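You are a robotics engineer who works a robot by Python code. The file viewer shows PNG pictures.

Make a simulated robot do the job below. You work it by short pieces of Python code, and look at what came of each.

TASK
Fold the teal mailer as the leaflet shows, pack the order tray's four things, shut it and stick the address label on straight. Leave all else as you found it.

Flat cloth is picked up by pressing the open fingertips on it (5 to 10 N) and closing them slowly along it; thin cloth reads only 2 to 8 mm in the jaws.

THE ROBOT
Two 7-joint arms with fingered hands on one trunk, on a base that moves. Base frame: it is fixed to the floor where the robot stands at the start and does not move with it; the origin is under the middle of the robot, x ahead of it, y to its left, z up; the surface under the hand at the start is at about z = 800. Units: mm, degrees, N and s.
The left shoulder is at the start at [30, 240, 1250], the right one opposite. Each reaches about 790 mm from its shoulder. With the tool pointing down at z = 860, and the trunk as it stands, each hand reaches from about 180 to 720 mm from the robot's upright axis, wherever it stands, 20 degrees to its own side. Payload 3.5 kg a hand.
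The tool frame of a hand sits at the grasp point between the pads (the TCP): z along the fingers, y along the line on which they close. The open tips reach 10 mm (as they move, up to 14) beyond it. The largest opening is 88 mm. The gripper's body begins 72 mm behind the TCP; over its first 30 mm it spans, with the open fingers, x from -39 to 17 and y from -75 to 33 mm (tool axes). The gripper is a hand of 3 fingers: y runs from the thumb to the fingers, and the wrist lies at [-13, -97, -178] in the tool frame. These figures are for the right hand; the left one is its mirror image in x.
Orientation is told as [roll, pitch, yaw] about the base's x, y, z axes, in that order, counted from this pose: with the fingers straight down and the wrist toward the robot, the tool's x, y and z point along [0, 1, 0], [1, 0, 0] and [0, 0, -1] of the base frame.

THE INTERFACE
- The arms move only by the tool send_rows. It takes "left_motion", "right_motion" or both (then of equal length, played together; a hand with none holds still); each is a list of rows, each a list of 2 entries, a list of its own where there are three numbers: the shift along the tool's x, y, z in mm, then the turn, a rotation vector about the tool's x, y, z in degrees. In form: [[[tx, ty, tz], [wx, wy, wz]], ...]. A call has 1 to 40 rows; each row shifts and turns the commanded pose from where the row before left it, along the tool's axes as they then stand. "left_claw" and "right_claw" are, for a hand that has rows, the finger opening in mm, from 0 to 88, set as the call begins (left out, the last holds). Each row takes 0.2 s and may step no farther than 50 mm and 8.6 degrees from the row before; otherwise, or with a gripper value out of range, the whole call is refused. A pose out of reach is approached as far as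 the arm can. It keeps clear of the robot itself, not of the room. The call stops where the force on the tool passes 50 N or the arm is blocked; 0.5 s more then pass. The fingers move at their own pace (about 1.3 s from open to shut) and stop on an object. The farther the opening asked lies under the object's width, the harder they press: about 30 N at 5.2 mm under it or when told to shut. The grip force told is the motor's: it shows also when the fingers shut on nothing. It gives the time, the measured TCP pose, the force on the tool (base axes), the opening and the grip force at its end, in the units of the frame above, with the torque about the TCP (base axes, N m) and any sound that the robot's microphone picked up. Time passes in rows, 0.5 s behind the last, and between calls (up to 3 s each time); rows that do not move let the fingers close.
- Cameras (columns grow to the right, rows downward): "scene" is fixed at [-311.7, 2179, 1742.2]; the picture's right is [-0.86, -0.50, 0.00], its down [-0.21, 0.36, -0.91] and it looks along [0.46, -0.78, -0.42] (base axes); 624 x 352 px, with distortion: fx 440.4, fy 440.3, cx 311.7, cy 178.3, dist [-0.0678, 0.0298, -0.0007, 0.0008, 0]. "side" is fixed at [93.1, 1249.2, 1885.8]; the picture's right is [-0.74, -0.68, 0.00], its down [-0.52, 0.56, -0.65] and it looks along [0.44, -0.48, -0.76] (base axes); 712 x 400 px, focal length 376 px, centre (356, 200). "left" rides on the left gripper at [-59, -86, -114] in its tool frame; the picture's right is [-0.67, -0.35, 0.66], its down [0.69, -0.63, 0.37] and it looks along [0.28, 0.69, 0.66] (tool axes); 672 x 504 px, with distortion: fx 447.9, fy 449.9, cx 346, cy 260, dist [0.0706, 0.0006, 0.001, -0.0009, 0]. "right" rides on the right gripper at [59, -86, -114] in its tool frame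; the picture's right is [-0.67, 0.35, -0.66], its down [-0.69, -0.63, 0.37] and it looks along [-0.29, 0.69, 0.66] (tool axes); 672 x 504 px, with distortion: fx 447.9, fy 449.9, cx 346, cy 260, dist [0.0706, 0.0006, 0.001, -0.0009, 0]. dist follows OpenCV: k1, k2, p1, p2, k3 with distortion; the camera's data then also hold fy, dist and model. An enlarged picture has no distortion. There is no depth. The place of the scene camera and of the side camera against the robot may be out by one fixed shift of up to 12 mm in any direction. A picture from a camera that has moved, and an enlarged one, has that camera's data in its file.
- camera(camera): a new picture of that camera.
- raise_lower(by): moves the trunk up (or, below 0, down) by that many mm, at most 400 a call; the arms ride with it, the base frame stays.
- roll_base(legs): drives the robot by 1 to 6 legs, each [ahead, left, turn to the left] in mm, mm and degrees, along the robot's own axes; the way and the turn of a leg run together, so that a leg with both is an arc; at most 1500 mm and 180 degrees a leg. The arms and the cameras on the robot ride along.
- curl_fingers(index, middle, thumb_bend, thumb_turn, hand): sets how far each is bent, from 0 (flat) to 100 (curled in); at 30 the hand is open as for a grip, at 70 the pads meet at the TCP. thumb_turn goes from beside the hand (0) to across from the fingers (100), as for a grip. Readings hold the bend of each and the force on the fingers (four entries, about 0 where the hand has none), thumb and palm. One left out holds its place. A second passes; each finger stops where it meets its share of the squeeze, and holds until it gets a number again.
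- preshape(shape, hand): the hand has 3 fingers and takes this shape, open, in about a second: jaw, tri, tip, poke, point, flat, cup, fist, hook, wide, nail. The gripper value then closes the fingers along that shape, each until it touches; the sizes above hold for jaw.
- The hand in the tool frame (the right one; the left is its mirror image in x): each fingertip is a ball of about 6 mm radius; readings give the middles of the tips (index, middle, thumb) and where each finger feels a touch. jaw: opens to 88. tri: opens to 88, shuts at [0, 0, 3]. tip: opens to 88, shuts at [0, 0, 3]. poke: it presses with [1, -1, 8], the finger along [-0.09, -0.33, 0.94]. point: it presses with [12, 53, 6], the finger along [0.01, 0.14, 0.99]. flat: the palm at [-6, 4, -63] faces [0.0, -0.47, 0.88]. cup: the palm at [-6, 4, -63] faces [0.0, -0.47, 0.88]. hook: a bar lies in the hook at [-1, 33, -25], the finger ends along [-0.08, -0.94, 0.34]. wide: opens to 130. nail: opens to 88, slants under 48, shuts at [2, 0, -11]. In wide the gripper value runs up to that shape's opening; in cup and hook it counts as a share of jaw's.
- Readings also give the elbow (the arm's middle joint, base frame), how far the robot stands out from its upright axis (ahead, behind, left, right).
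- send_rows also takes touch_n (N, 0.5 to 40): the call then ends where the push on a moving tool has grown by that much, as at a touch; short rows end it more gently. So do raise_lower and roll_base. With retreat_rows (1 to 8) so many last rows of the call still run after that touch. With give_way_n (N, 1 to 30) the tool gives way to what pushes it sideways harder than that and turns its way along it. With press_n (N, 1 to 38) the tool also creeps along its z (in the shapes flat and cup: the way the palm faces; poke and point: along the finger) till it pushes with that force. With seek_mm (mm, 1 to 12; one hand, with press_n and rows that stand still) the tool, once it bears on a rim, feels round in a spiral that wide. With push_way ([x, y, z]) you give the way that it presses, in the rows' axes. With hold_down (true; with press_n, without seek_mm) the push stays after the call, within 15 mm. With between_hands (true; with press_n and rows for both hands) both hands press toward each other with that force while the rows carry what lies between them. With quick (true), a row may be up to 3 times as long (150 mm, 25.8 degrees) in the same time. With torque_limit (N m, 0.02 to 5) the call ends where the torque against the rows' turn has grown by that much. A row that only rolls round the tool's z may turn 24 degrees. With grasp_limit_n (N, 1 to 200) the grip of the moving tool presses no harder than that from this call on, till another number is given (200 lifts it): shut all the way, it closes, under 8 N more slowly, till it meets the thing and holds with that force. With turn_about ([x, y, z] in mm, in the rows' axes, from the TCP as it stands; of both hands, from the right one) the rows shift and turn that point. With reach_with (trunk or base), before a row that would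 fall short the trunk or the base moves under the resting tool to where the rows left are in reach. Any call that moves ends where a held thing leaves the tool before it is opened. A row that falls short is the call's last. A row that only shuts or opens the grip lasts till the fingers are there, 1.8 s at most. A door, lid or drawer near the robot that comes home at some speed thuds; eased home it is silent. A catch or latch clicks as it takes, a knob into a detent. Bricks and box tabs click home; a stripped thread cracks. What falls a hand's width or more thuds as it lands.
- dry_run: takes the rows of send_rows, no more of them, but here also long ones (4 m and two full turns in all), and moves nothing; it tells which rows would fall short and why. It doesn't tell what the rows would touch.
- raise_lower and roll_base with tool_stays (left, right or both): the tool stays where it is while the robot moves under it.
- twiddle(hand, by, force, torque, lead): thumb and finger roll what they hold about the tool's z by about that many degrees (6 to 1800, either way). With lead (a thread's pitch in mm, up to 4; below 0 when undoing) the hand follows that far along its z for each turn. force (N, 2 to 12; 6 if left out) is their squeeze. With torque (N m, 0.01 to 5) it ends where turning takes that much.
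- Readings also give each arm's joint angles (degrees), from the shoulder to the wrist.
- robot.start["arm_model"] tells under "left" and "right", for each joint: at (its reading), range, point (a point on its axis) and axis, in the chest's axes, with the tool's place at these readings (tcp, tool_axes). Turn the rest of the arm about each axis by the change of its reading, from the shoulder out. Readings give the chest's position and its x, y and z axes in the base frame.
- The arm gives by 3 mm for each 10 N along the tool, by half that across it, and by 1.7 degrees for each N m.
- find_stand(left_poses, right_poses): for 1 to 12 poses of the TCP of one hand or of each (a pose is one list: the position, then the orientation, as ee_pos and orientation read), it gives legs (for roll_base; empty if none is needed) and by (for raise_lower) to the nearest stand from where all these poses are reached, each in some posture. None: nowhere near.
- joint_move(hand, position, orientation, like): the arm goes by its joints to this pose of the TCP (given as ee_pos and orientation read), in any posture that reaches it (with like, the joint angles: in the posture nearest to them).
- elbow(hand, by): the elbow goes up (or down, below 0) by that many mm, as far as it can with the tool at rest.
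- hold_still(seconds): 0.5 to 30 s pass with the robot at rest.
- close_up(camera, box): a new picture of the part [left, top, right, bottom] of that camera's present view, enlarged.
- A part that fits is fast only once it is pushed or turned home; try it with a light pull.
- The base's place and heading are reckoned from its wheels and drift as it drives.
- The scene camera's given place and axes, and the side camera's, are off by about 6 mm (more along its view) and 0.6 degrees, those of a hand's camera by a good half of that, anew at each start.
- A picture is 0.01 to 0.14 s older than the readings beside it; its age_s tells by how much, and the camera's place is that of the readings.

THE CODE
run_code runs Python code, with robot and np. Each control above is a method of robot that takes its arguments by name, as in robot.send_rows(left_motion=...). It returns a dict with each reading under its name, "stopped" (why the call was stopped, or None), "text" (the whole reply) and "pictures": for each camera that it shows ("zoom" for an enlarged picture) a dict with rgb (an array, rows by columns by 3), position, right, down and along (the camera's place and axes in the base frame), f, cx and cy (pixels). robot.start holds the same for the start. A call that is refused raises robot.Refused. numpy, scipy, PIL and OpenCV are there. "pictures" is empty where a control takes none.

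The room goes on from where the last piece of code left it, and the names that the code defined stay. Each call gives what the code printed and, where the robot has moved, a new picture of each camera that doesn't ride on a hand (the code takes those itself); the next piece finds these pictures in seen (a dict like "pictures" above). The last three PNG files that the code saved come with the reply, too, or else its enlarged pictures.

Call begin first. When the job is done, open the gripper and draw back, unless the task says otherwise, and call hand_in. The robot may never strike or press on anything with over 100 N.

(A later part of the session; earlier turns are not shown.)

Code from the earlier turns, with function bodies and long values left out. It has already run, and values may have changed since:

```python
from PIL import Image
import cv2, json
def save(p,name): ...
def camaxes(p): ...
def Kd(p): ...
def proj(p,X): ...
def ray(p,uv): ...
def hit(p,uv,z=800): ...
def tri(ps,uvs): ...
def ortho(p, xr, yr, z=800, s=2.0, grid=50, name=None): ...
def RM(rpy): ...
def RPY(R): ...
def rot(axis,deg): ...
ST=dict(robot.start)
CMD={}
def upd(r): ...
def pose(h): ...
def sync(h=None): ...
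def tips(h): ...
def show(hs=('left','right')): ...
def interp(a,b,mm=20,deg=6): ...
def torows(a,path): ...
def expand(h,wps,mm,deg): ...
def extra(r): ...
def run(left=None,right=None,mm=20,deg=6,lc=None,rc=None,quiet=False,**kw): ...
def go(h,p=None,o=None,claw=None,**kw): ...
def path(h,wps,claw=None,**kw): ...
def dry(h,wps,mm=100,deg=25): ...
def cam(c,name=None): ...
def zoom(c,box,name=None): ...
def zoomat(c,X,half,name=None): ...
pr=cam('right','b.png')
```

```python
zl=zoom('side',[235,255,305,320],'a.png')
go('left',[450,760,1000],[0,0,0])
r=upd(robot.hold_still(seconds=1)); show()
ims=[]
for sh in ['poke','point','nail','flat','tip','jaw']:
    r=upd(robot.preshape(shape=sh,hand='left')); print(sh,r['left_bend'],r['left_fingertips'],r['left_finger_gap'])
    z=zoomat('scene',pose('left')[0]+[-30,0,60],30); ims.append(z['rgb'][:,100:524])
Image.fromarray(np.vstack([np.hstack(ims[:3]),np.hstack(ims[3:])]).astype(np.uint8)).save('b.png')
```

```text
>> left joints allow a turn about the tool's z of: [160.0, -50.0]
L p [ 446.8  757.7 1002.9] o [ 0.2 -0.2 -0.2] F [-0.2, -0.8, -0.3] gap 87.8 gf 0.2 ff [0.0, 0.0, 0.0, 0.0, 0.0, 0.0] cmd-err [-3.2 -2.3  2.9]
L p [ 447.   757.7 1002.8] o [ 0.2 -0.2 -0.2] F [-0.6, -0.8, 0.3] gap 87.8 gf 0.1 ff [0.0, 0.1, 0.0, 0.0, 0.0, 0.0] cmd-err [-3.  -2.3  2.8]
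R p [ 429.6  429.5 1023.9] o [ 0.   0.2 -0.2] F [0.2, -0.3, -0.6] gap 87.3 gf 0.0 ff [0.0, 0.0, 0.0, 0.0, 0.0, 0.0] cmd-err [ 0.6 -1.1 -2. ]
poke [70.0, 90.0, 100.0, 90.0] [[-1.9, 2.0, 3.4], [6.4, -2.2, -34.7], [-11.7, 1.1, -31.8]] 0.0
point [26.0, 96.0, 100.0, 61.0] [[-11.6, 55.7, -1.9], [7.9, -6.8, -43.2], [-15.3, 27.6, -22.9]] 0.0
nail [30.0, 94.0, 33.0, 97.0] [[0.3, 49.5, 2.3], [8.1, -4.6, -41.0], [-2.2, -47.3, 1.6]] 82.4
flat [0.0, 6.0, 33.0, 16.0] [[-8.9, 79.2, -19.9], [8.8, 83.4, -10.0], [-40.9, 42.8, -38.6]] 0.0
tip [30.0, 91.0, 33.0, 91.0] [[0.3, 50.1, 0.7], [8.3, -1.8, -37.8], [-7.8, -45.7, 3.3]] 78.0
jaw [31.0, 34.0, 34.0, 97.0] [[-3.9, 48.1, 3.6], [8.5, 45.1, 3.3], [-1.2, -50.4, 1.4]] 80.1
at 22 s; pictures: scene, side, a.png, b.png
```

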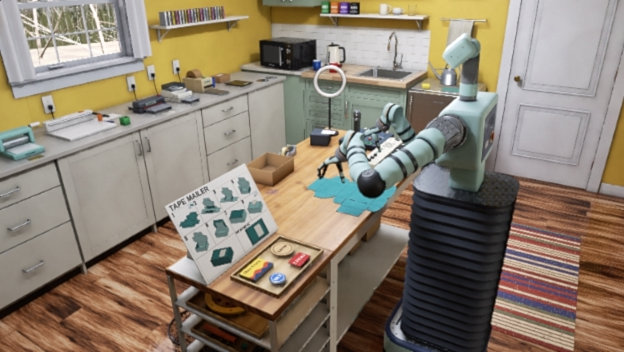

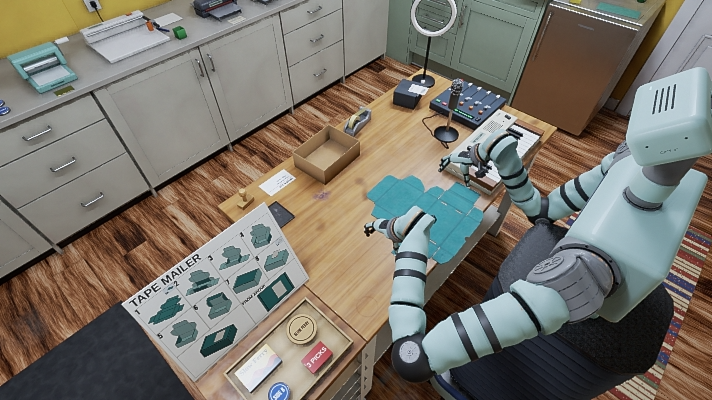

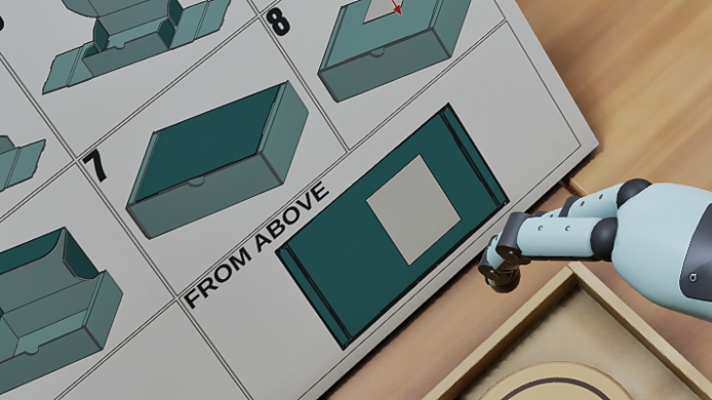

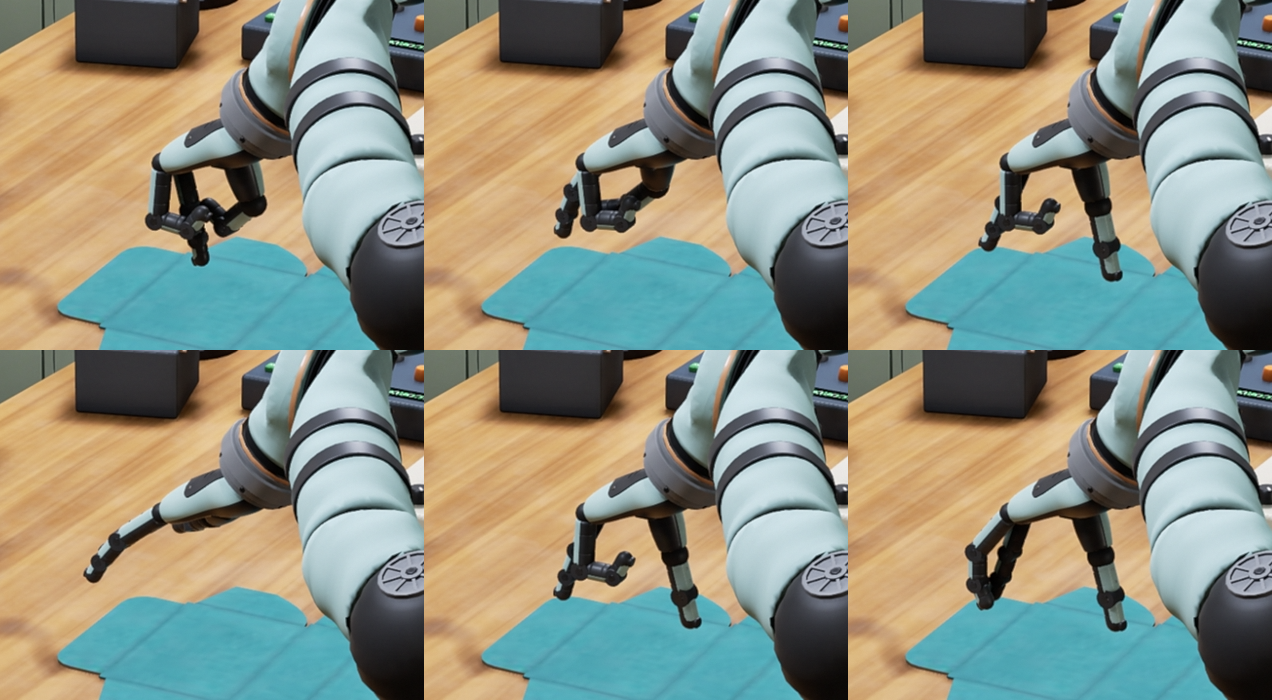

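```python
Hh=cv2.getPerspectiveTransform(np.float32([(278,250),(448,104),(510,202),(345,350)]),np.float32([(0,0),(188,0),(188,122),(0,122)]))
print(cv2.perspectiveTransform(np.float32([[(366,199),(421,154),(461,221),(409,266)]]),Hh))
def fix(h,n=1,**kw):
    "in free air: correct the remaining error to the commanded target"
    tgt=CMD[h]
    for i in range(n):
        sync(h); go(h,tgt[0],tgt[1],quiet=True,**kw)
def goto(h,p=None,o=None,claw=None,**kw):
    sync(h); r=go(h,p,o,claw=claw,quiet=True,**kw)
    if not r['stopped']: fix(h)
    show(h); return r
def shape(h,s):
    r=upd(robot.preshape(shape=s,hand=h)); extra(r); return r
def still(h,n=3,claw=None,**kw):
    return path(h,[(None,None)]*n,claw=claw,**kw)
shape('left','poke')
goto('left',[450,740,830],[0,0,0])
r=go('left',[450,740,795],mm=2,touch_n=2); print(tips('left')); print(r['text'])
```

```text
[[[ 84.02434   19.157646]
  [144.51787   21.18302 ]
  [142.34938  102.14832 ]
  [ 83.50078  101.111885]]]
  >> left joints allow a turn about the tool's z of: [40.0, -110.0]
  >> left joints allow a turn about the tool's z of: [50.0, -110.0]
L p [449.8 740.5 830.7] o [0.  0.2 0.3] F [0.8, 0.3, 0.6] gap 0.4 gf 0.0 ff [0.1, 0.0, 0.1, 0.0, 0.0, 0.1] cmd-err [-0.2  0.5  0.7]
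  >> left joints allow a turn about the tool's z of: [40.0, -110.0] | stopped in row 14 (left hand): the force on the tool changed by as much as was asked; the commanded pose now lies on the row's line, as far along as the tool got
L p [449.1 739.9 809.1] o [0.  0.2 0.3] F [0.5, 0.1, -0.1] gap 0.4 gf 0.0 ff [0.0, 0.0, 0.0, 0.0, 0.0, 0.0] cmd-err [0. 0. 0.]
STOPPED stopped in row 14 (left hand): the force on the tool changed by as much as was asked; the commanded pose now lies on the row's line, as far along as the tool got
[[449.30470849 737.60104033 806.99931466]
 [446.4932521  748.08646338 848.10918716]
 [446.24998111 734.98501003 844.71025507]]
time: 31.4
left_ee_pos: [449.1, 739.9, 809.1]
left_orientation: [0.0, 0.2, 0.3]
left_force: [0.5, 0.1, -0.1]
left_torque: [-0.01, 0.01, 0.01]
left_finger_gap: 0.4
left_gripper_force: 0.0
left_shape: poke
left_bend: [71.0, 93.0, 100.0, 100.0]
left_finger forces: [0.0, 0.0, 0.0, 0.0, 0.0, 0.0]
left_fingertips: [[-2.3, 0.2, 2.1], [8.2, -2.7, -39.0], [-4.9, -3.0, -35.6]]
left_joint angles: [22.6, 45.5, -46.6, 102.3, 33.8, -70.1, 77.4]
left_elbow: [145.6, 943.6, 1048.0]
right_ee_pos: [429.6, 429.5, 1023.9]
right_orientation: [0.0, 0.2, -0.2]
right_force: [0.8, -0.3, 0.5]
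right_torque: [0.0, -0.01, 0.0]
right_finger_gap: 87.3
right_gripper_force: 0.1
right_shape: jaw
right_bend: [30.0, 30.0, 30.0, 97.0]
right_finger forces: [0.0, 0.0, 0.0, 0.1, 0.0, 0.1]
right_fingertips: [[5.2, 49.0, 2.3], [-9.2, 49.6, 2.1], [0.2, -49.7, 1.3]]
right_joint angles: [25.9, -8.6, -16.1, 122.4, 39.7, -143.2, 71.4]
right_elbow: [159.3, 338.3, 985.5]
left joints allow a turn about the tool's z of: [40.0, -110.0]
trunk travel left (down, up): [-326.0, 129.0]
robot x, y, heading: [-1.8, 513.7, -0.2]
stands out: [493.0, 249.0, 509.0, 306.0]
chest position: [-13.5, 514.7, 1249.1]
chest axes: [[0.9989, -0.0002, -0.0476], [0.0002, 1.0, -0.001], [0.0476, 0.001, 0.9989]]
stopped in row 14 (left hand): the force on the tool changed by as much as was asked; the commanded pose now lies on the row's line, as far along as the tool got
at 31 s; pictures: scene, side
```

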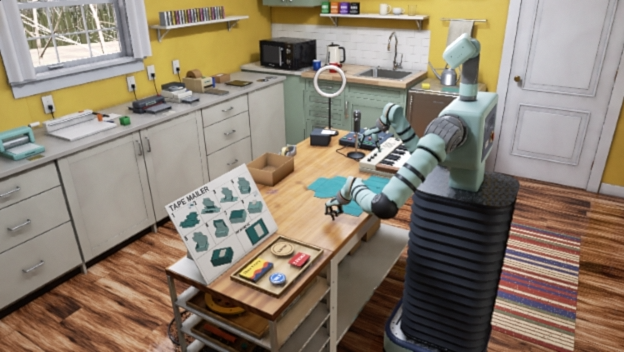

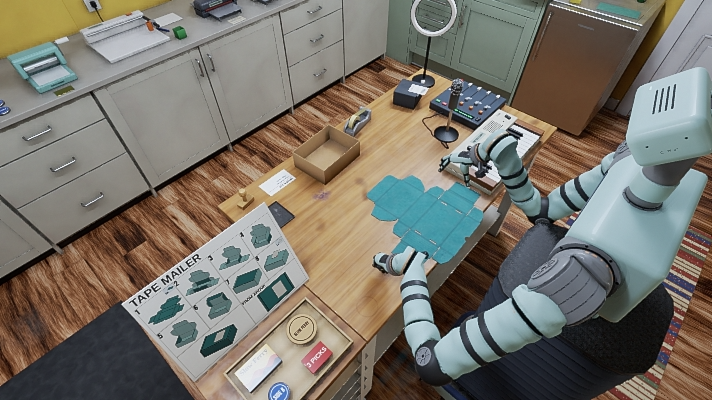

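```python
_extra=extra
def extra(r):
    keys=('time','left_','right_','trunk travel','robot x','stands out','chest ','left joints allow','right joints allow','stopped')
    L=[l for l in r['text'].split('\n') if l.strip() and not l.startswith(keys)]
    if L: print('  >>',' | '.join(L))
for z in [808,807,806]:
    go('left',[449.1,739.9,z],quiet=True); still('left',quiet=True); print(z,ST['left_force'],ST['left_finger forces'],np.round(tips('left')[0],1))
go('left',[450,800,900])
dry('right',[([450,445,900],[0,0,80]),([450,445,812],[0,0,80])])
dry('right',[([450,445,900],[0,0,60]),([450,445,812],[0,0,60])])
print(r['text'][-600:])
```

```text
808 [-0.8, -0.4, 3.6] [3.6, 0.1, 0.1, 0.0, 0.0, 0.0] [449.  737.8 807. ]
807 [-0.6, 1.1, 7.1] [7.0, 0.0, 0.1, 0.0, 0.1, 0.0] [449.1 737.4 805.4]
806 [-0.7, 0.4, 8.9] [8.7, 0.1, 0.1, 0.0, 0.1, 0.1] [449.4 736.7 805.5]
L p [449.3 799.  900.8] o [0.  0.2 0.2] F [0.3, -0.1, -0.2] gap 0.4 gf 0.0 ff [0.0, 0.0, 0.0, 0.0, 0.0, 0.0] cmd-err [-0.7 -1.   0.8]
dry: every row is in reach
right fingertips at the last pose, as now bent (base frame): [[453.0, 493.0, 811.0], [467.0, 491.0, 810.0], [441.0, 394.0, 812.0]]
dry: every row is in reach
right fingertips at the last pose, as now bent (base frame): [[470.0, 488.0, 811.0], [482.0, 482.0, 810.0], [424.0, 400.0, 812.0]]
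0.2, -49.7, 1.3]]
right_joint angles: [25.9, -8.6, -16.1, 122.4, 39.7, -143.2, 71.4]
right_elbow: [159.3, 338.3, 985.5]
left joints allow a turn about the tool's z of: [40.0, -110.0]
trunk travel left (down, up): [-326.0, 129.0]
robot x, y, heading: [-1.8, 513.7, -0.2]
stands out: [493.0, 249.0, 509.0, 306.0]
chest position: [-13.5, 514.7, 1249.1]
chest axes: [[0.9989, -0.0002, -0.0476], [0.0002, 1.0, -0.001], [0.0476, 0.001, 0.9989]]
stopped in row 14 (left hand): the force on the tool changed by as much as was asked; the commanded pose now lies on the row's line, as far along as the tool got
at 37 s; pictures: scene, side
```

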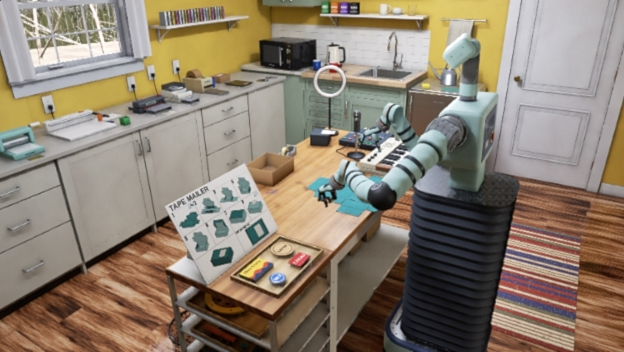

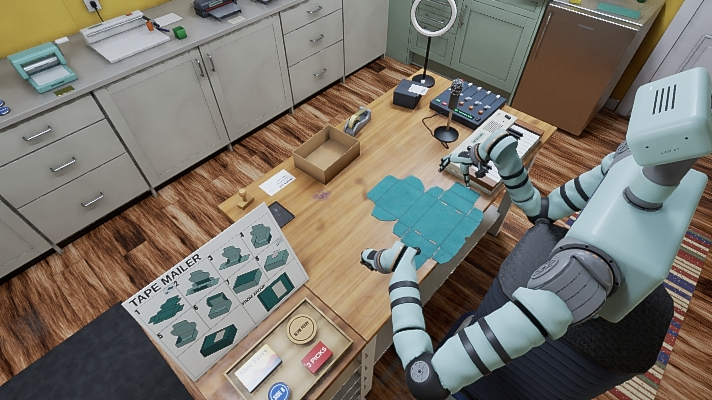

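```python
go('left',[430,860,950],quiet=True)
goto('right',[440,445,900],[0,0,80])
goto('right',[440,445,825],[0,0,80])
r=go('right',[440,445,800],mm=2,touch_n=2); print(tips('right'))
p=pose('right')[0]
go('right',p+[0,0,-1.5]); still('right')
go('right',CMD['right'][0]+[0,40,0],mm=8)
z1=zoomat('side',[500,480,800],55); ortho(z1,(280,760),(200,800),s=1.6,name='a.png')
```

```text
R p [439.5 444.1 899.5] o [-0.1 -0.2 79.7] F [0.4, 0.6, -0.9] gap 87.3 gf 0.0 ff [0.0, 0.1, 0.0, 0.0, 0.0, 0.0] cmd-err [-0.5 -0.9 -0.5]
R p [439.8 444.3 822.2] o [ 0.   0.  79.5] F [0.5, -0.7, -0.1] gap 87.3 gf 0.0 ff [0.1, 0.1, 0.1, 0.0, 0.0, 0.0] cmd-err [-0.2 -0.7 -2.8]
R p [439.2 444.9 812.6] o [ 0.   0.  79.5] F [0.7, -0.6, 0.0] gap 87.3 gf 0.1 ff [0.0, 0.1, 0.1, 0.0, 0.0, 0.1] cmd-err [0. 0. 0.]
STOPPED stopped in row 8 (right hand): the force on the tool changed by as much as was asked; the commanded pose now lies on the row's line, as far along as the tool got
[[443.01661523 494.0271152  810.3       ]
 [457.28482721 491.99287658 810.5       ]
 [429.9462434  396.0686782  811.3       ]]
R p [437.8 444.3 811.9] o [-0.1 -0.3 79.6] F [-0.4, -0.4, 3.1] gap 87.3 gf 0.1 ff [0.0, 2.7, 0.0, 0.0, 0.1, 0.1] cmd-err [-1.4 -0.6  0.8]
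R p [437.8 444.4 812.2] o [-0.1 -0.4 79.7] F [-1.0, -0.1, 3.2] gap 88.0 gf 0.0 ff [0.1, 3.2, 0.1, 0.0, 0.1, 0.0] cmd-err [-1.4 -0.5  1.1]
R p [437.3 483.  811.3] o [-0.1 -0.2 79.5] F [0.2, 0.3, 3.0] gap 87.6 gf 0.0 ff [0.0, 2.7, 0.0, 0.0, 0.1, 0.1] cmd-err [-1.9 -1.9  0.2]
at 49 s; pictures: scene, side, a.png
```

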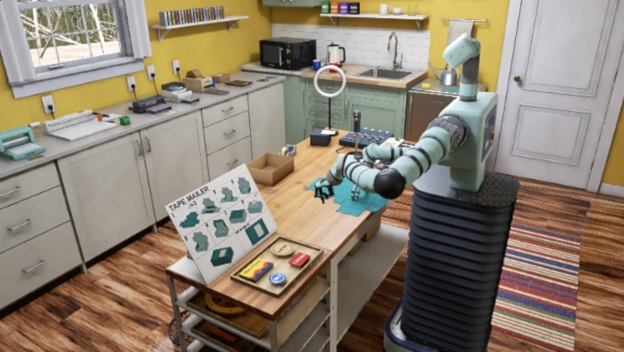

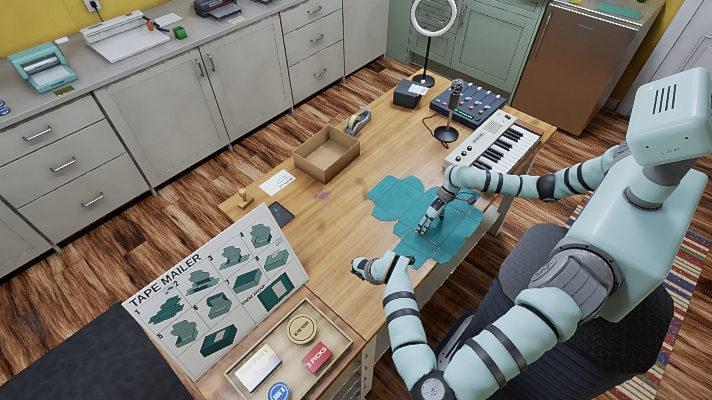

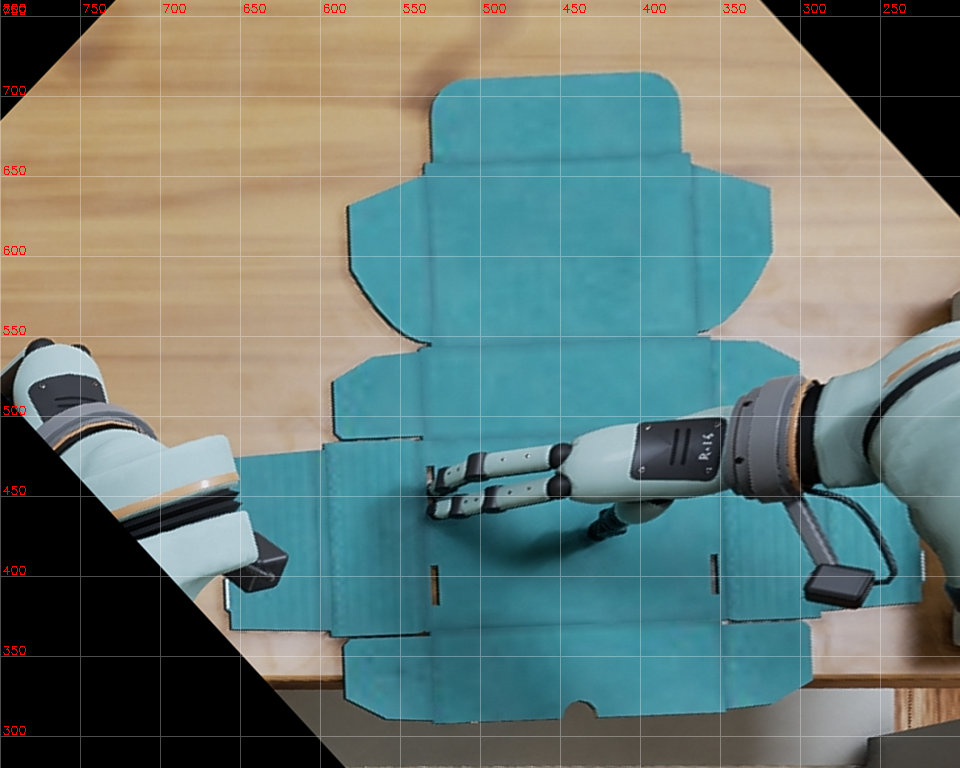

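```python
r=still('right'); print(r['text'])
go('right',CMD['right'][0]+[0,0,-1.5]); still('right')
for i in range(3):
    r=go('right',CMD['right'][0]+[0,-4,0],mm=8)
print([l for l in r['text'].split('\n') if l.startswith('right')])
z1=zoomat('side',[500,480,800],55); ortho(z1,(280,760),(200,800),s=1.6,name='a.png')
```

```text
R p [438.5 484.6 811.8] o [-0.1 -0.1 79.6] F [0.0, 0.8, 1.0] gap 87.8 gf 0.1 ff [0.1, 0.5, 0.1, 0.1, 0.1, 0.0] cmd-err [-0.7 -0.3  0.7]
time: 50.2
left_ee_pos: [428.4, 860.4, 950.2]
left_orientation: [0.1, 0.2, 0.3]
left_force: [0.6, -0.8, 0.1]
left_mean force: [0.13, -0.17, 0.2]
left_torque: [0.0, 0.0, -0.02]
left_finger_gap: 0.4
left_gripper_force: 0.1
left_shape: poke
left_bend: [71.0, 93.0, 100.0, 100.0]
left_finger forces: [0.0, 0.0, 0.1, 0.1, 0.1, 0.0]
left_fingertips: [[-2.4, 1.1, 2.1], [8.2, -2.7, -39.0], [-5.3, -2.5, -33.7]]
left_joint angles: [18.0, 76.3, -31.2, 119.6, 60.5, -66.6, 70.2]
left_elbow: [101.6, 1036.8, 1178.8]
right_ee_pos: [438.5, 484.6, 811.8]
right_orientation: [-0.1, -0.1, 79.6]
right_force: [0.0, 0.8, 1.0]
right_mean force: [0.08, -0.3, 1.09]
right_torque: [0.04, -0.03, 0.0]
right_finger_gap: 87.8
right_gripper_force: 0.1
right_shape: jaw
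right_bend: [30.0, 30.0, 30.0, 97.0]
right_finger forces: [0.1, 0.5, 0.1, 0.1, 0.1, 0.0]
right_fingertips: [[5.2, 49.0, 2.3], [-9.3, 51.1, 2.9], [0.2, -49.7, 1.3]]
right_touch: [-, [-9.1, 50.5, 8.7], -]
right_joint angles: [28.3, 12.4, -29.0, 79.2, 74.5, -82.1, -26.6]
right_elbow: [184.8, 233.9, 991.4]
right joints allow a turn about the tool's z of: [70.0, -80.0]
trunk travel left (down, up): [-326.0, 129.0]
robot x, y, heading: [-1.8, 513.7, -0.2]
stands out: [489.0, 249.0, 597.0, 348.0]
chest position: [-14.9, 515.2, 1251.0]
chest axes: [[0.9989, -0.0002, -0.0474], [0.0002, 1.0, -0.0011], [0.0474, 0.0011, 0.9989]]
R p [438.7 485.1 811.6] o [-0.1 -0.2 79.6] F [0.0, -0.4, 3.0] gap 88.0 gf 0.0 ff [0.2, 2.6, 0.0, 0.0, 0.2, 0.0] cmd-err [-0.5  0.2  2. ]
R p [437.7 483.9 811.1] o [-0.1 -0.3 79.6] F [0.0, 0.3, 2.5] gap 88.0 gf 0.0 ff [0.3, 2.1, 0.1, 0.0, 0.4, 0.0] cmd-err [-1.5 -1.   1.5]
R p [439.  481.8 809.4] o [-0.2 -0.2 79.8] F [0.5, 2.2, 3.7] gap 88.1 gf 0.2 ff [0.2, 2.6, 0.0, 0.0, 0.5, 0.0] cmd-err [-0.2  0.9 -0.2]
R p [437.2 478.9 809.9] o [-0.2 -0.2 79.8] F [-0.1, 2.1, 3.3] gap 88.1 gf 0.1 ff [0.2, 4.1, 0.0, 0.0, 0.6, 0.0] cmd-err [-2.   2.   0.3]
R p [436.9 475.4 810.8] o [-0.1 -0.3 79.7] F [0.3, 1.4, 4.2] gap 88.1 gf 0.0 ff [0.1, 5.1, 0.0, 0.0, 0.4, 0.0] cmd-err [-2.3  2.5  1.2]
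['right_ee_pos: [436.9, 475.4, 810.8]', 'right_orientation: [-0.1, -0.3, 79.7]', 'right_force: [0.3, 1.4, 4.2]', 'right_torque: [0.16, -0.1, 0.07]', 'right_finger_gap: 88.1', 'right_gripper_force: 0.0', 'right_shape: jaw', 'right_bend: [30.0, 30.0, 29.0, 97.0]', 'right_finger forces: [0.1, 5.1, 0.0, 0.0, 0.4, 0.0]', 'right_fingertips: [[4.8, 50.3, 1.9], [-9.8, 50.0, 3.3], [-0.3, -50.2, 0.8]]', 'right_touch: [-, [-10.9, 49.8, 7.8], [0.1, -50.3, 7.4]]', 'right_joint angles: [27.8, 13.5, -28.4, 79.6, 75.7, -82.2, -27.7]', 'right_elbow: [182.8, 230.1, 989.9]', "right joints allow a turn about the tool's z of: [70.0, -80.0]"]
at 53 s; pictures: scene, side, a.png
```

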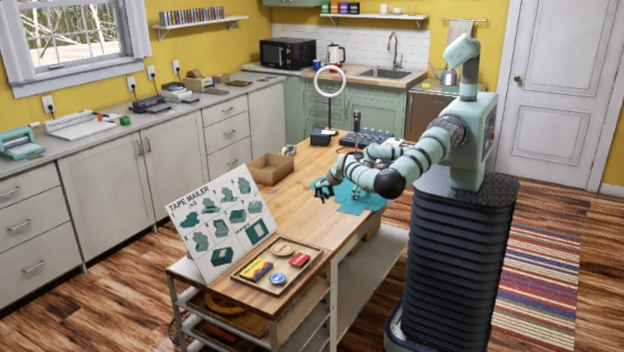

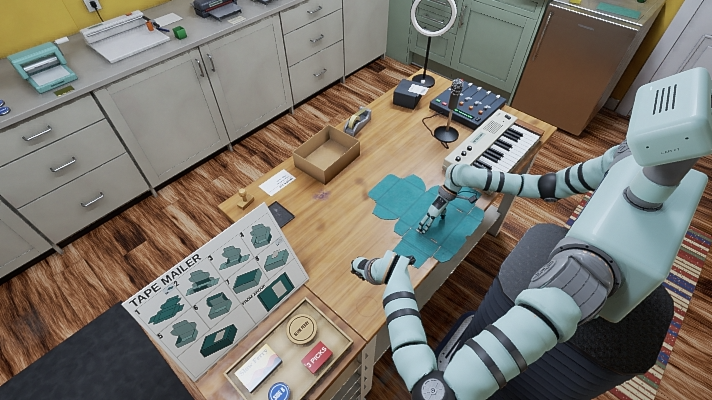

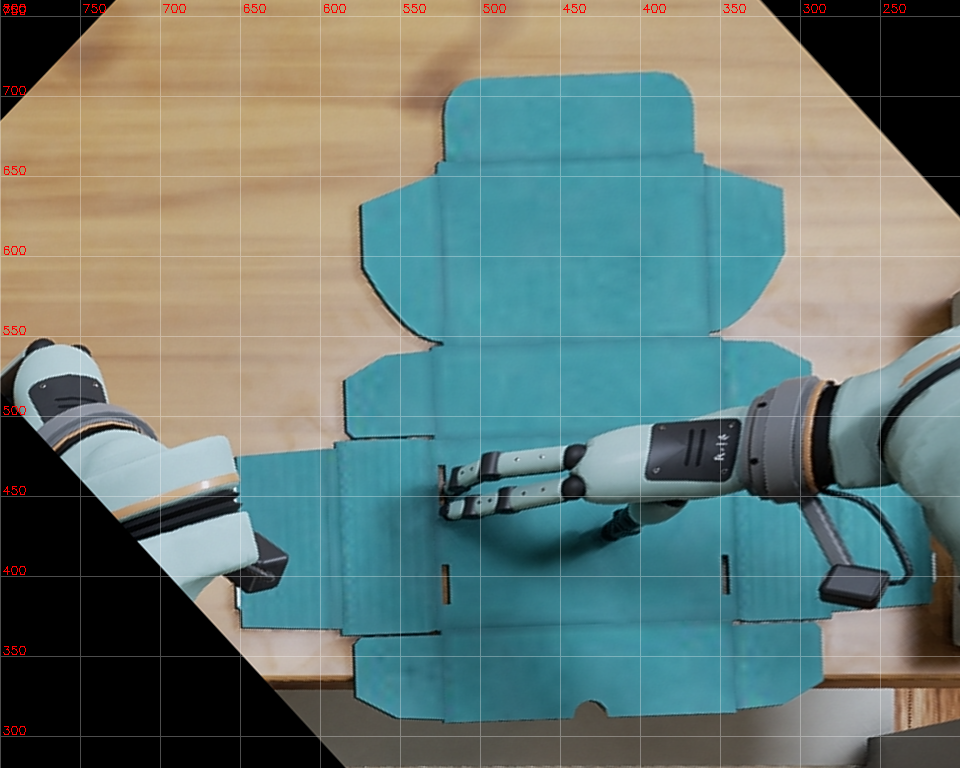

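```python
def fin(h,r=None):
    print([l for l in (r or ST)['text'].split('\n') if l.startswith(h) and any(k in l for k in('touch','fingertips','bend','mean','torque'))])
go('right',CMD['right'][0]+[0,0,10],quiet=True)
Rh=RM([0,0,82])@rot([1,0,0],-1.0)
goto('right',[438,432,818],Rh)
r=go('right',[438,432,800],mm=2,touch_n=2)
r=still('right',n=4,press_n=7); fin('right')
r=go('right',CMD['right'][0]+[0,40,0],mm=5,press_n=7); fin('right')
z1=zoomat('side',[500,480,800],55); ortho(z1,(280,760),(200,800),s=1.6,name='a.png')
```

```text
R p [437.2 433.9 816.7] o [ 0.  -1.3 82.1] F [-0.5, 0.0, 0.7] gap 87.6 gf 0.1 ff [0.1, 0.0, 0.0, 0.0, 0.0, 0.0] cmd-err [-0.8  1.9 -1.3]
R p [437.3 431.9 812.7] o [ 0.  -1.4 82.1] F [0.4, -1.9, 2.4] gap 87.8 gf 0.1 ff [0.0, 2.0, 0.0, 0.0, 0.4, 0.0] cmd-err [0. 0. 0.]
STOPPED stopped in row 5 (right hand): the force on the tool changed by as much as was asked; the commanded pose now lies on the row's line, as far along as the tool got
R p [437.2 431.6 809.4] o [-0.2 -1.9 81.9] F [0.5, -1.8, 7.6] gap 81.2 gf 0.1 ff [0.0, 5.9, 0.2, 0.0, 1.7, 0.1] cmd-err [0. 0. 0.]
['right_mean force: [0.25, -1.16, 5.3]', 'right_torque: [0.18, -0.08, -0.04]', 'right_bend: [30.0, 30.0, 37.0, 97.0]', 'right_fingertips: [[4.8, 50.3, 1.9], [-8.9, 50.3, 3.6], [0.7, -50.5, 0.9]]', 'right_touch: [-, [-8.7, 53.0, 9.3], [0.9, -50.7, 6.2]]']
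R p [437.1 470.4 811.5] o [ 0.  -1.  82.2] F [0.5, -2.2, 6.7] gap 78.8 gf 0.1 ff [0.0, 1.3, 0.0, 0.0, 5.1, 0.1] cmd-err [0. 0. 0.]
['right_torque: [-0.23, -0.01, -0.03]', 'right_bend: [30.0, 29.0, 38.0, 97.0]', 'right_fingertips: [[4.8, 50.3, 1.9], [-9.4, 50.6, 2.9], [0.1, -47.9, 1.2]]', 'right_touch: [-, [-9.1, 50.6, 7.8], [3.1, -52.9, 6.1]]']
at 61 s; pictures: scene, side, a.png
```

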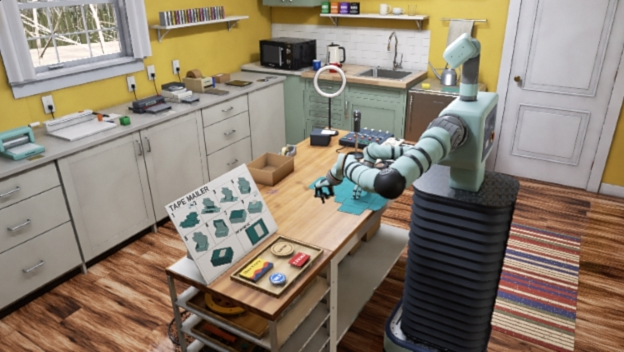

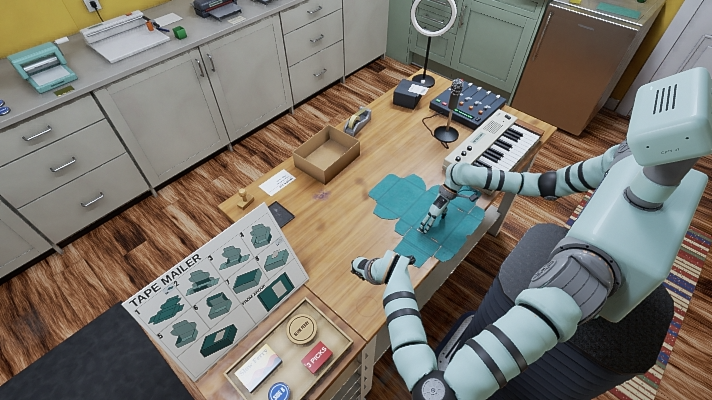

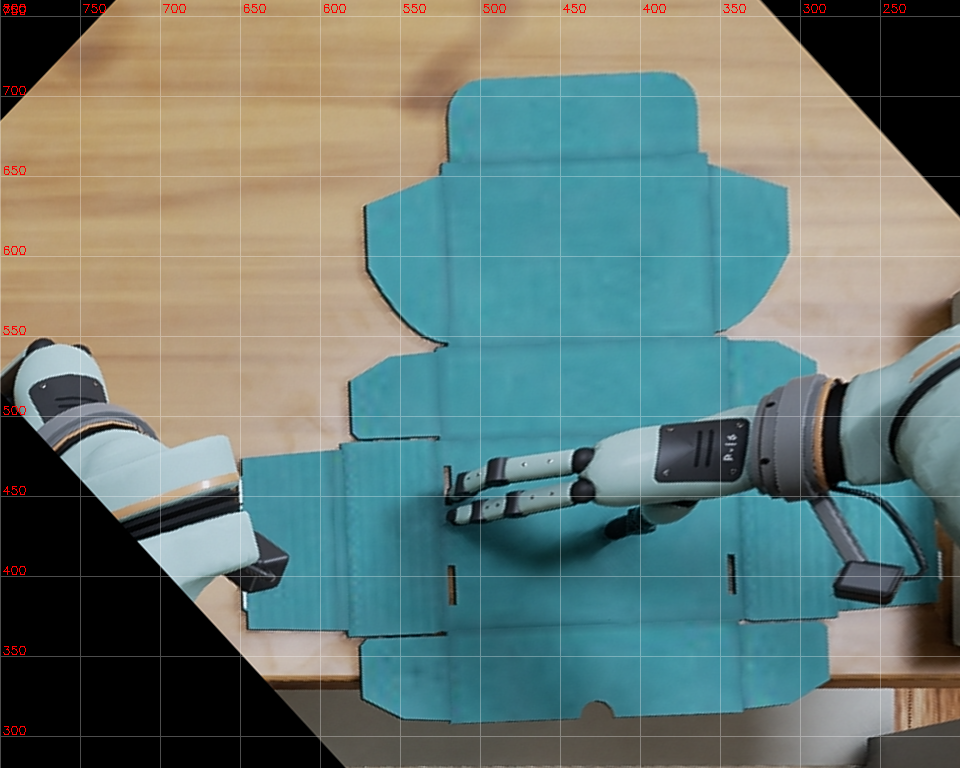

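```python
go('right',CMD['right'][0]+[0,0,60],quiet=True)
goto('right',[440,430,900],[0,0,90])
def curl(h,**k):
    r=upd(robot.curl_fingers(hand=h,**k)); extra(r); return r
ims=[]; FK={}
for b in [0,15,30,45,60,70,85,100]:
    r=curl('right',index=b,middle=b,thumb_bend=0,thumb_turn=0)
    if b in(0,): r=curl('right',index=b,middle=b,thumb_bend=0,thumb_turn=0)
    print(b,r['right_bend'],r['right_fingertips']); FK[b]=r['right_fingertips']
print(r['text'])
```

```text
R p [440.2 430.2 897.4] o [ 0.   0.1 90.2] F [1.1, 0.4, -0.6] gap 88.2 gf 0.1 ff [0.0, 0.0, 0.0, 0.0, 0.0, 0.1] cmd-err [ 0.2  0.2 -2.6]
0 [0.0, 0.0, 4.0, 18.0] [[9.4, 81.4, -19.9], [-9.3, 89.5, -16.1], [85.6, -47.3, -59.4]]
15 [15.0, 15.0, 0.0, 3.0] [[7.5, 67.1, -7.2], [-9.6, 70.3, -3.1], [90.1, -39.5, -76.2]]
30 [30.0, 29.0, 0.0, 3.0] [[5.8, 49.8, 2.8], [-9.0, 50.5, 3.3], [90.1, -39.5, -76.2]]
45 [34.0, 45.0, 0.0, 3.0] [[5.7, 44.3, 4.9], [-8.6, 33.6, 3.2], [90.1, -39.5, -76.2]]
60 [53.0, 60.0, 0.0, 3.0] [[5.4, 22.0, 4.7], [-9.5, 17.4, 2.5], [90.1, -39.5, -76.2]]
70 [70.0, 70.0, 0.0, 3.0] [[5.2, 6.1, 2.9], [-8.2, 6.6, 4.1], [90.1, -39.5, -76.2]]
85 [81.0, 84.0, 0.0, 3.0] [[3.5, -10.6, -14.5], [-7.9, -11.5, -20.6], [90.1, -39.5, -76.2]]
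100 [94.0, 100.0, 0.0, 3.0] [[4.0, -11.9, -38.6], [-7.8, -5.7, -47.2], [90.1, -39.5, -76.2]]
time: 75.1
left_ee_pos: [428.5, 860.3, 950.2]
left_orientation: [0.1, 0.2, 0.3]
left_force: [-0.6, -1.1, 0.6]
left_mean force: [0.07, -0.09, -0.21]
left_torque: [-0.01, -0.04, -0.02]
left_finger_gap: 0.4
left_gripper_force: 0.0
left_shape: poke
left_bend: [71.0, 93.0, 100.0, 100.0]
left_finger forces: [0.0, 0.1, 0.0, 0.1, 0.0, 0.1]
left_fingertips: [[-2.4, 1.1, 2.1], [8.2, -2.7, -39.0], [-5.3, -2.5, -33.7]]
left_joint angles: [17.9, 76.3, -31.2, 119.6, 60.4, -66.6, 70.2]
left_elbow: [99.7, 1037.1, 1177.0]
right_ee_pos: [440.2, 430.1, 897.4]
right_orientation: [0.0, 0.1, 90.2]
right_force: [0.7, -0.2, -0.1]
right_mean force: [0.17, -0.01, -0.14]
right_torque: [0.0, 0.02, 0.0]
right_finger_gap: 82.4
right_gripper_force: 0.1
right_shape: fingers
right_bend: [94.0, 100.0, 0.0, 3.0]
right_finger forces: [0.1, 0.0, 0.1, 0.0, 0.0, 0.1]
right_fingertips: [[4.0, -11.9, -38.6], [-7.8, -5.7, -47.2], [90.1, -39.5, -76.2]]
right_joint angles: [33.5, 24.3, -27.2, 90.3, 96.4, -98.9, -22.1]
right_elbow: [211.5, 180.0, 1020.9]
trunk travel left (down, up): [-326.0, 129.0]
robot x, y, heading: [-1.8, 513.7, -0.2]
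stands out: [508.0, 249.0, 597.0, 407.0]
chest position: [-13.8, 514.4, 1250.8]
chest axes: [[0.9989, -0.0002, -0.0475], [0.0002, 1.0, -0.0009], [0.0475, 0.0009, 0.9989]]
at 75 s; pictures: scene, side
```

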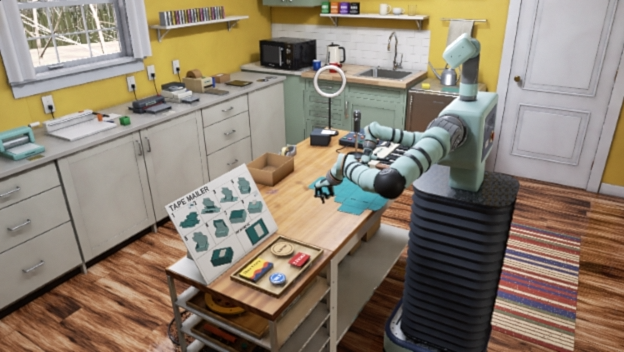

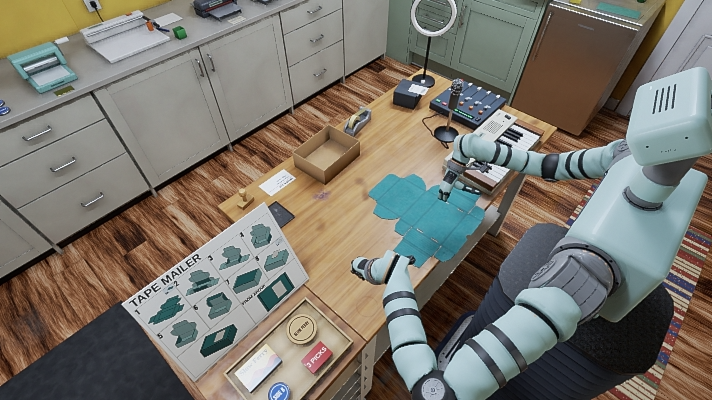

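```python
def planeview(p,O,U,V,ur,vr,s=3,grid=20,name=None):
    "rectify picture onto plane O+u*U+v*V ; u to the right, v down"
    W=int((ur[1]-ur[0])*s); H=int((vr[1]-vr[0])*s)
    jj,ii=np.meshgrid(np.arange(W),np.arange(H))
    X=np.array(O)+(ur[0]+jj/s)[...,None]*np.array(U)+(vr[0]+ii/s)[...,None]*np.array(V)
    uv=proj(p,X.reshape(-1,3)).reshape(H,W,2).astype(np.float32)
    im=np.ascontiguousarray(cv2.remap(np.asarray(p['rgb']).astype(np.uint8),uv[...,0],uv[...,1],cv2.INTER_CUBIC))
    if grid:
        ov=im.copy()
        for u in np.arange(np.ceil(ur[0]/grid)*grid,ur[1]+1,grid):
            j=int(round((u-ur[0])*s)); cv2.line(ov,(j,0),(j,H),(255,255,255),1)
        for v in np.arange(np.ceil(vr[0]/grid)*grid,vr[1]+1,grid):
            i=int(round((v-vr[0])*s)); cv2.line(ov,(0,i),(W,i),(255,255,255),1)
        im=cv2.addWeighted(im,0.7,ov,0.3,0)
        for u in np.arange(np.ceil(ur[0]/grid)*grid,ur[1]+1,grid):
            cv2.putText(im,str(int(u)),(int((u-ur[0])*s)+2,12),0,0.35,(255,0,0),1)
        for v in np.arange(np.ceil(vr[0]/grid)*grid,vr[1]+1,grid):
            cv2.putText(im,str(int(v)),(2,int((v-vr[0])*s)-2),0,0.35,(255,0,0),1)
    if name: Image.fromarray(im).save(name)
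    return im
go('left',[330,1000,900],[0,0,0],quiet=True)
goto('right',[520,450,920],[20,0,25])
ims=[]
def handview(h,c='scene'):
    p,R=pose(h); z=zoomat(c,p+R@[0,-20,-70],34)
    im=planeview(z,p+R@[5,0,0],R[:,1],R[:,2],(-130,110),(-190,30),s=2)
    for t in ST[h+'_fingertips']: cv2.circle(im,(int((t[1]+130)*2),int((t[2]+190)*2)),3,(255,0,0),-1)
    return im
curl('right',index=0,middle=0,thumb_bend=30,thumb_turn=16);curl('right',index=0,middle=0); ims.append(handview('right'))
shape('right','jaw'); still('right',n=8,claw=88,quiet=True); ims.append(handview('right'))
still('right',n=8,claw=0,quiet=True); ims.append(handview('right'))
shape('right','poke');robot.hold_still(seconds=1); still('right',quiet=True); ims.append(handview('right'))
shape('right','point');robot.hold_still(seconds=1); still('right',quiet=True); ims.append(handview('right')); print(ST['right_bend'],ST['right_fingertips'])
shape('right','nail'); still('right',n=8,claw=35,quiet=True); ims.append(handview('right')); print(ST['right_bend'],ST['right_fingertips'])
Image.fromarray(np.vstack([np.hstack(ims[:3]),np.hstack(ims[3:])])).save('a.png')
```

```text
R p [519.5 449.4 919.4] o [20.1  0.1 25. ] F [0.2, 0.0, 0.4] gap 81.2 gf 0.0 ff [0.0, 0.0, 0.0, 0.0, 0.1, 0.1] cmd-err [-0.5 -0.6 -0.6]
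[29.0, 100.0, 98.0, 87.0] [[10.8, 52.7, 0.0], [-7.8, -5.7, -49.8], [14.3, 26.0, -23.1]]
[63.0, 93.0, 43.0, 100.0] [[1.6, 23.6, -9.7], [-7.2, -1.9, -40.3], [1.5, -24.4, -11.9]]
at 101 s; pictures: scene, side, a.png
```

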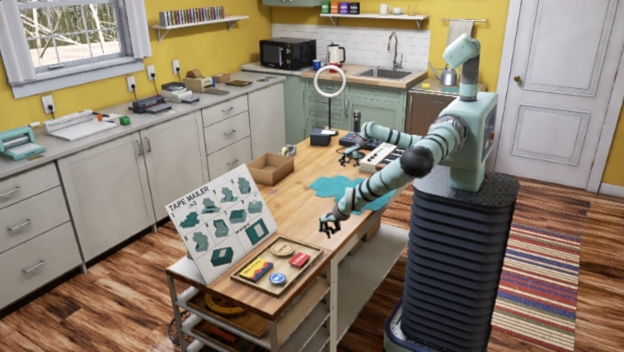

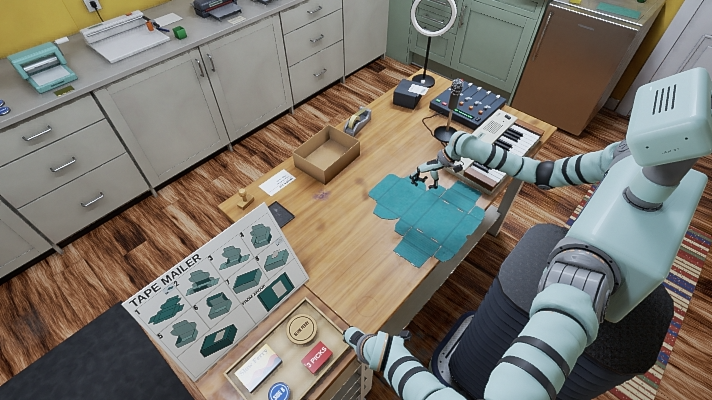

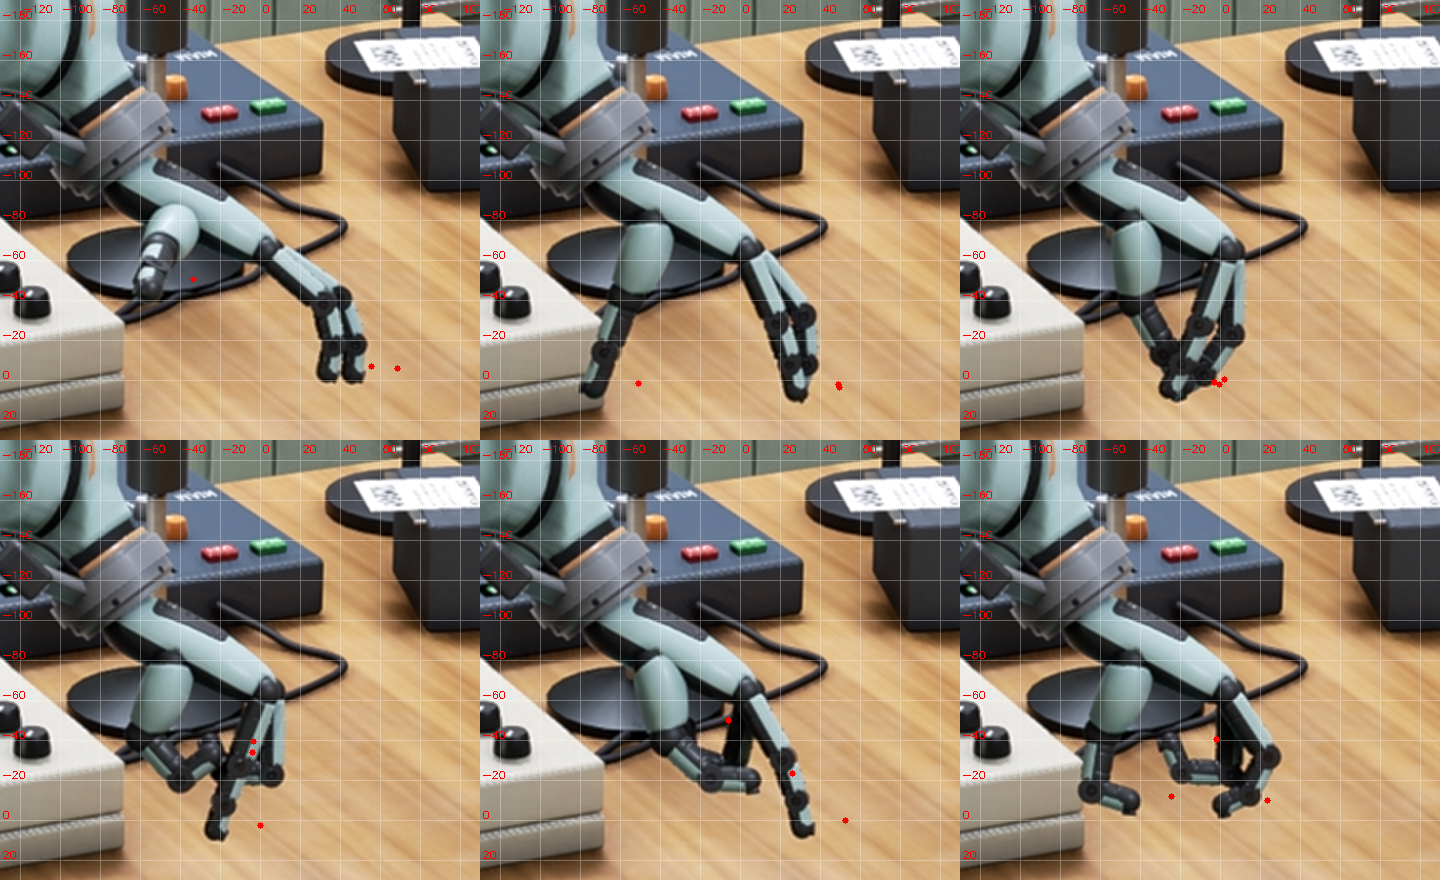

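```python
def curl(h,**k):
    r=upd(robot.curl_fingers(hand=h,**k))
    names=['index','middle','thumb_bend','thumb_turn']
    for i in range(3):
        b=list(ST[h+'_bend'])
        if all(abs(b[names.index(n)]-v)<=3 for n,v in k.items()): break
        r=upd(robot.hold_still(seconds=0.8))
        if max(abs(x-y) for x,y in zip(b,ST[h+'_bend']))<=1: break
    extra(r); print(h,'bend',ST[h+'_bend'],ST[h+'_fingertips']); return r
def ori(yaw,pitch=0,roll=0):
    "roll about forward axis, then pitch (neg = fingers forward), then yaw"
    return RM([roll,pitch,yaw])
def at(X,R,pt): return (np.array(X,float)-R@np.array(pt,float),R)
curl('right',index=0,middle=0,thumb_bend=60,thumb_turn=0)
curl('right',index=0,middle=0,thumb_bend=100,thumb_turn=0)
Rh=ori(90,-12); pt=np.mean(ST['right_fingertips'][:2],0)
goto('right',*at([470,450,900],Rh,pt))
goto('right',*at([470,450,818],Rh,pt)); print(tips('right'))
Image.fromarray(np.asarray(zoomat('side',[450,420,850],45)['rgb'])).save('a.png')
```

```text
right bend [1.0, 0.0, 42.0, 14.0] [[10.2, 80.5, -20.7], [-8.7, 89.6, -16.4], [79.8, 4.0, -55.3]]
right bend [1.0, 0.0, 97.0, 1.0] [[10.2, 80.5, -20.7], [-8.7, 89.6, -16.4], [33.6, 36.5, -44.5]]
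R p [469.5 370.3 866. ] o [  0.  -12.1  89.8] F [-0.6, -0.3, 0.5] gap 40.9 gf 0.0 ff [0.0, 0.0, 0.0, 0.1, 0.1, 0.0] cmd-err [-1.2 -0.4  1.8]
R p [470.8 372.8 781.6] o [  0.1 -12.1  90.3] F [-0.3, 0.7, -0.1] gap 40.9 gf 0.1 ff [0.0, 0.0, 0.1, 0.1, 0.0, 0.1] cmd-err [ 0.1  2.1 -0.6]
[[460.24689122 447.1144842  818.73178333]
 [479.08775416 457.01937058 816.40259689]
 [436.54483449 398.08954706 832.63207271]]
at 112 s; pictures: scene, side, a.png
```

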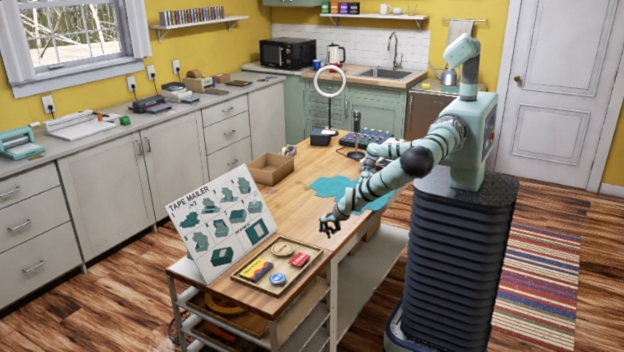

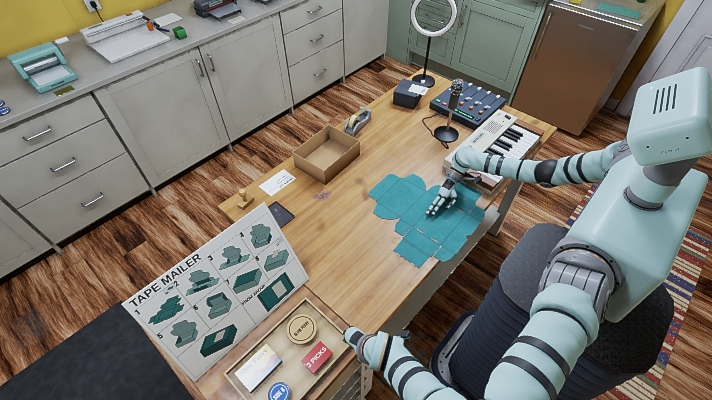

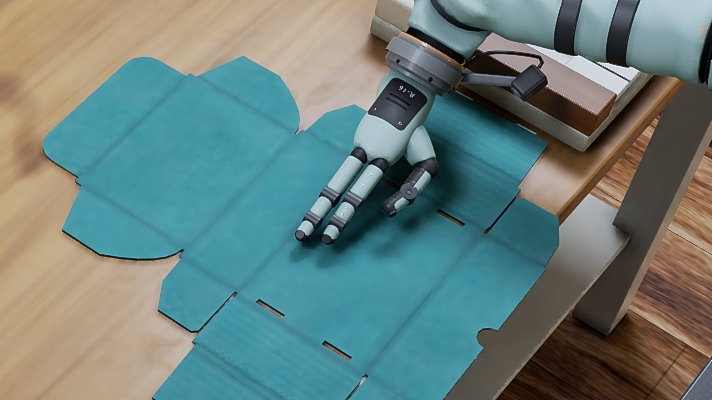

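```python
p=CMD['right'][0]
r=go('right',p+[0,0,-20],mm=2,touch_n=2); fin('right')
go('right',CMD['right'][0]+[0,0,-2.5]); fin('right')
r=go('right',CMD['right'][0]+[0,40,0],mm=5); fin('right')
z1=zoomat('side',[500,480,800],55); ortho(z1,(280,760),(200,800),s=1.6,name='a.png')
```

```text
R p [470.4 374.6 770.3] o [  0.2 -12.9  90.3] F [0.6, 3.2, 7.3] gap 40.8 gf 3.9 ff [2.7, 4.5, 0.1, 0.0, 0.0, 0.0] cmd-err [0. 0. 0.]
STOPPED stopped in row 9 (right hand): the force on the tool changed by as much as was asked; the commanded pose now lies on the row's line, as far along as the tool got
['right_torque: [0.46, -0.01, -0.02]', 'right_bend: [2.0, 0.0, 95.0, 0.0]', 'right_fingertips: [[10.4, 79.1, -18.4], [-9.9, 88.6, -16.7], [34.2, 35.6, -44.5]]', 'right_touch: [[10.5, 77.9, -14.9], [-9.2, 87.6, -13.6], -]']
R p [471.9 373.1 769.3] o [ -0.2 -13.1  90.4] F [0.2, 0.8, 9.0] gap 41.6 gf 4.4 ff [0.0, 8.5, 0.0, 0.0, 0.0, 0.0] cmd-err [ 1.5 -1.5  1.5]
['right_torque: [0.69, -0.09, -0.02]', 'right_bend: [0.0, 0.0, 95.0, 0.0]', 'right_fingertips: [[10.0, 81.5, -22.4], [-8.2, 90.8, -16.8], [34.2, 35.6, -44.5]]', 'right_touch: [-, [-8.5, 88.5, -13.8], -]']
R p [471.2 412.5 768.8] o [ -0.2 -13.3  90.3] F [-1.3, -2.0, 9.3] gap 41.9 gf 4.0 ff [0.0, 9.2, 0.0, 0.1, 0.0, 0.1] cmd-err [ 0.8 -2.1  1. ]
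['right_torque: [0.86, -0.12, 0.02]', 'right_bend: [0.0, 0.0, 95.0, 0.0]', 'right_fingertips: [[10.3, 83.8, -24.9], [-8.2, 90.8, -16.8], [34.2, 35.6, -44.5]]', 'right_touch: [-, [-8.3, 88.8, -14.6], -]']
at 117 s; pictures: scene, side, a.png
```

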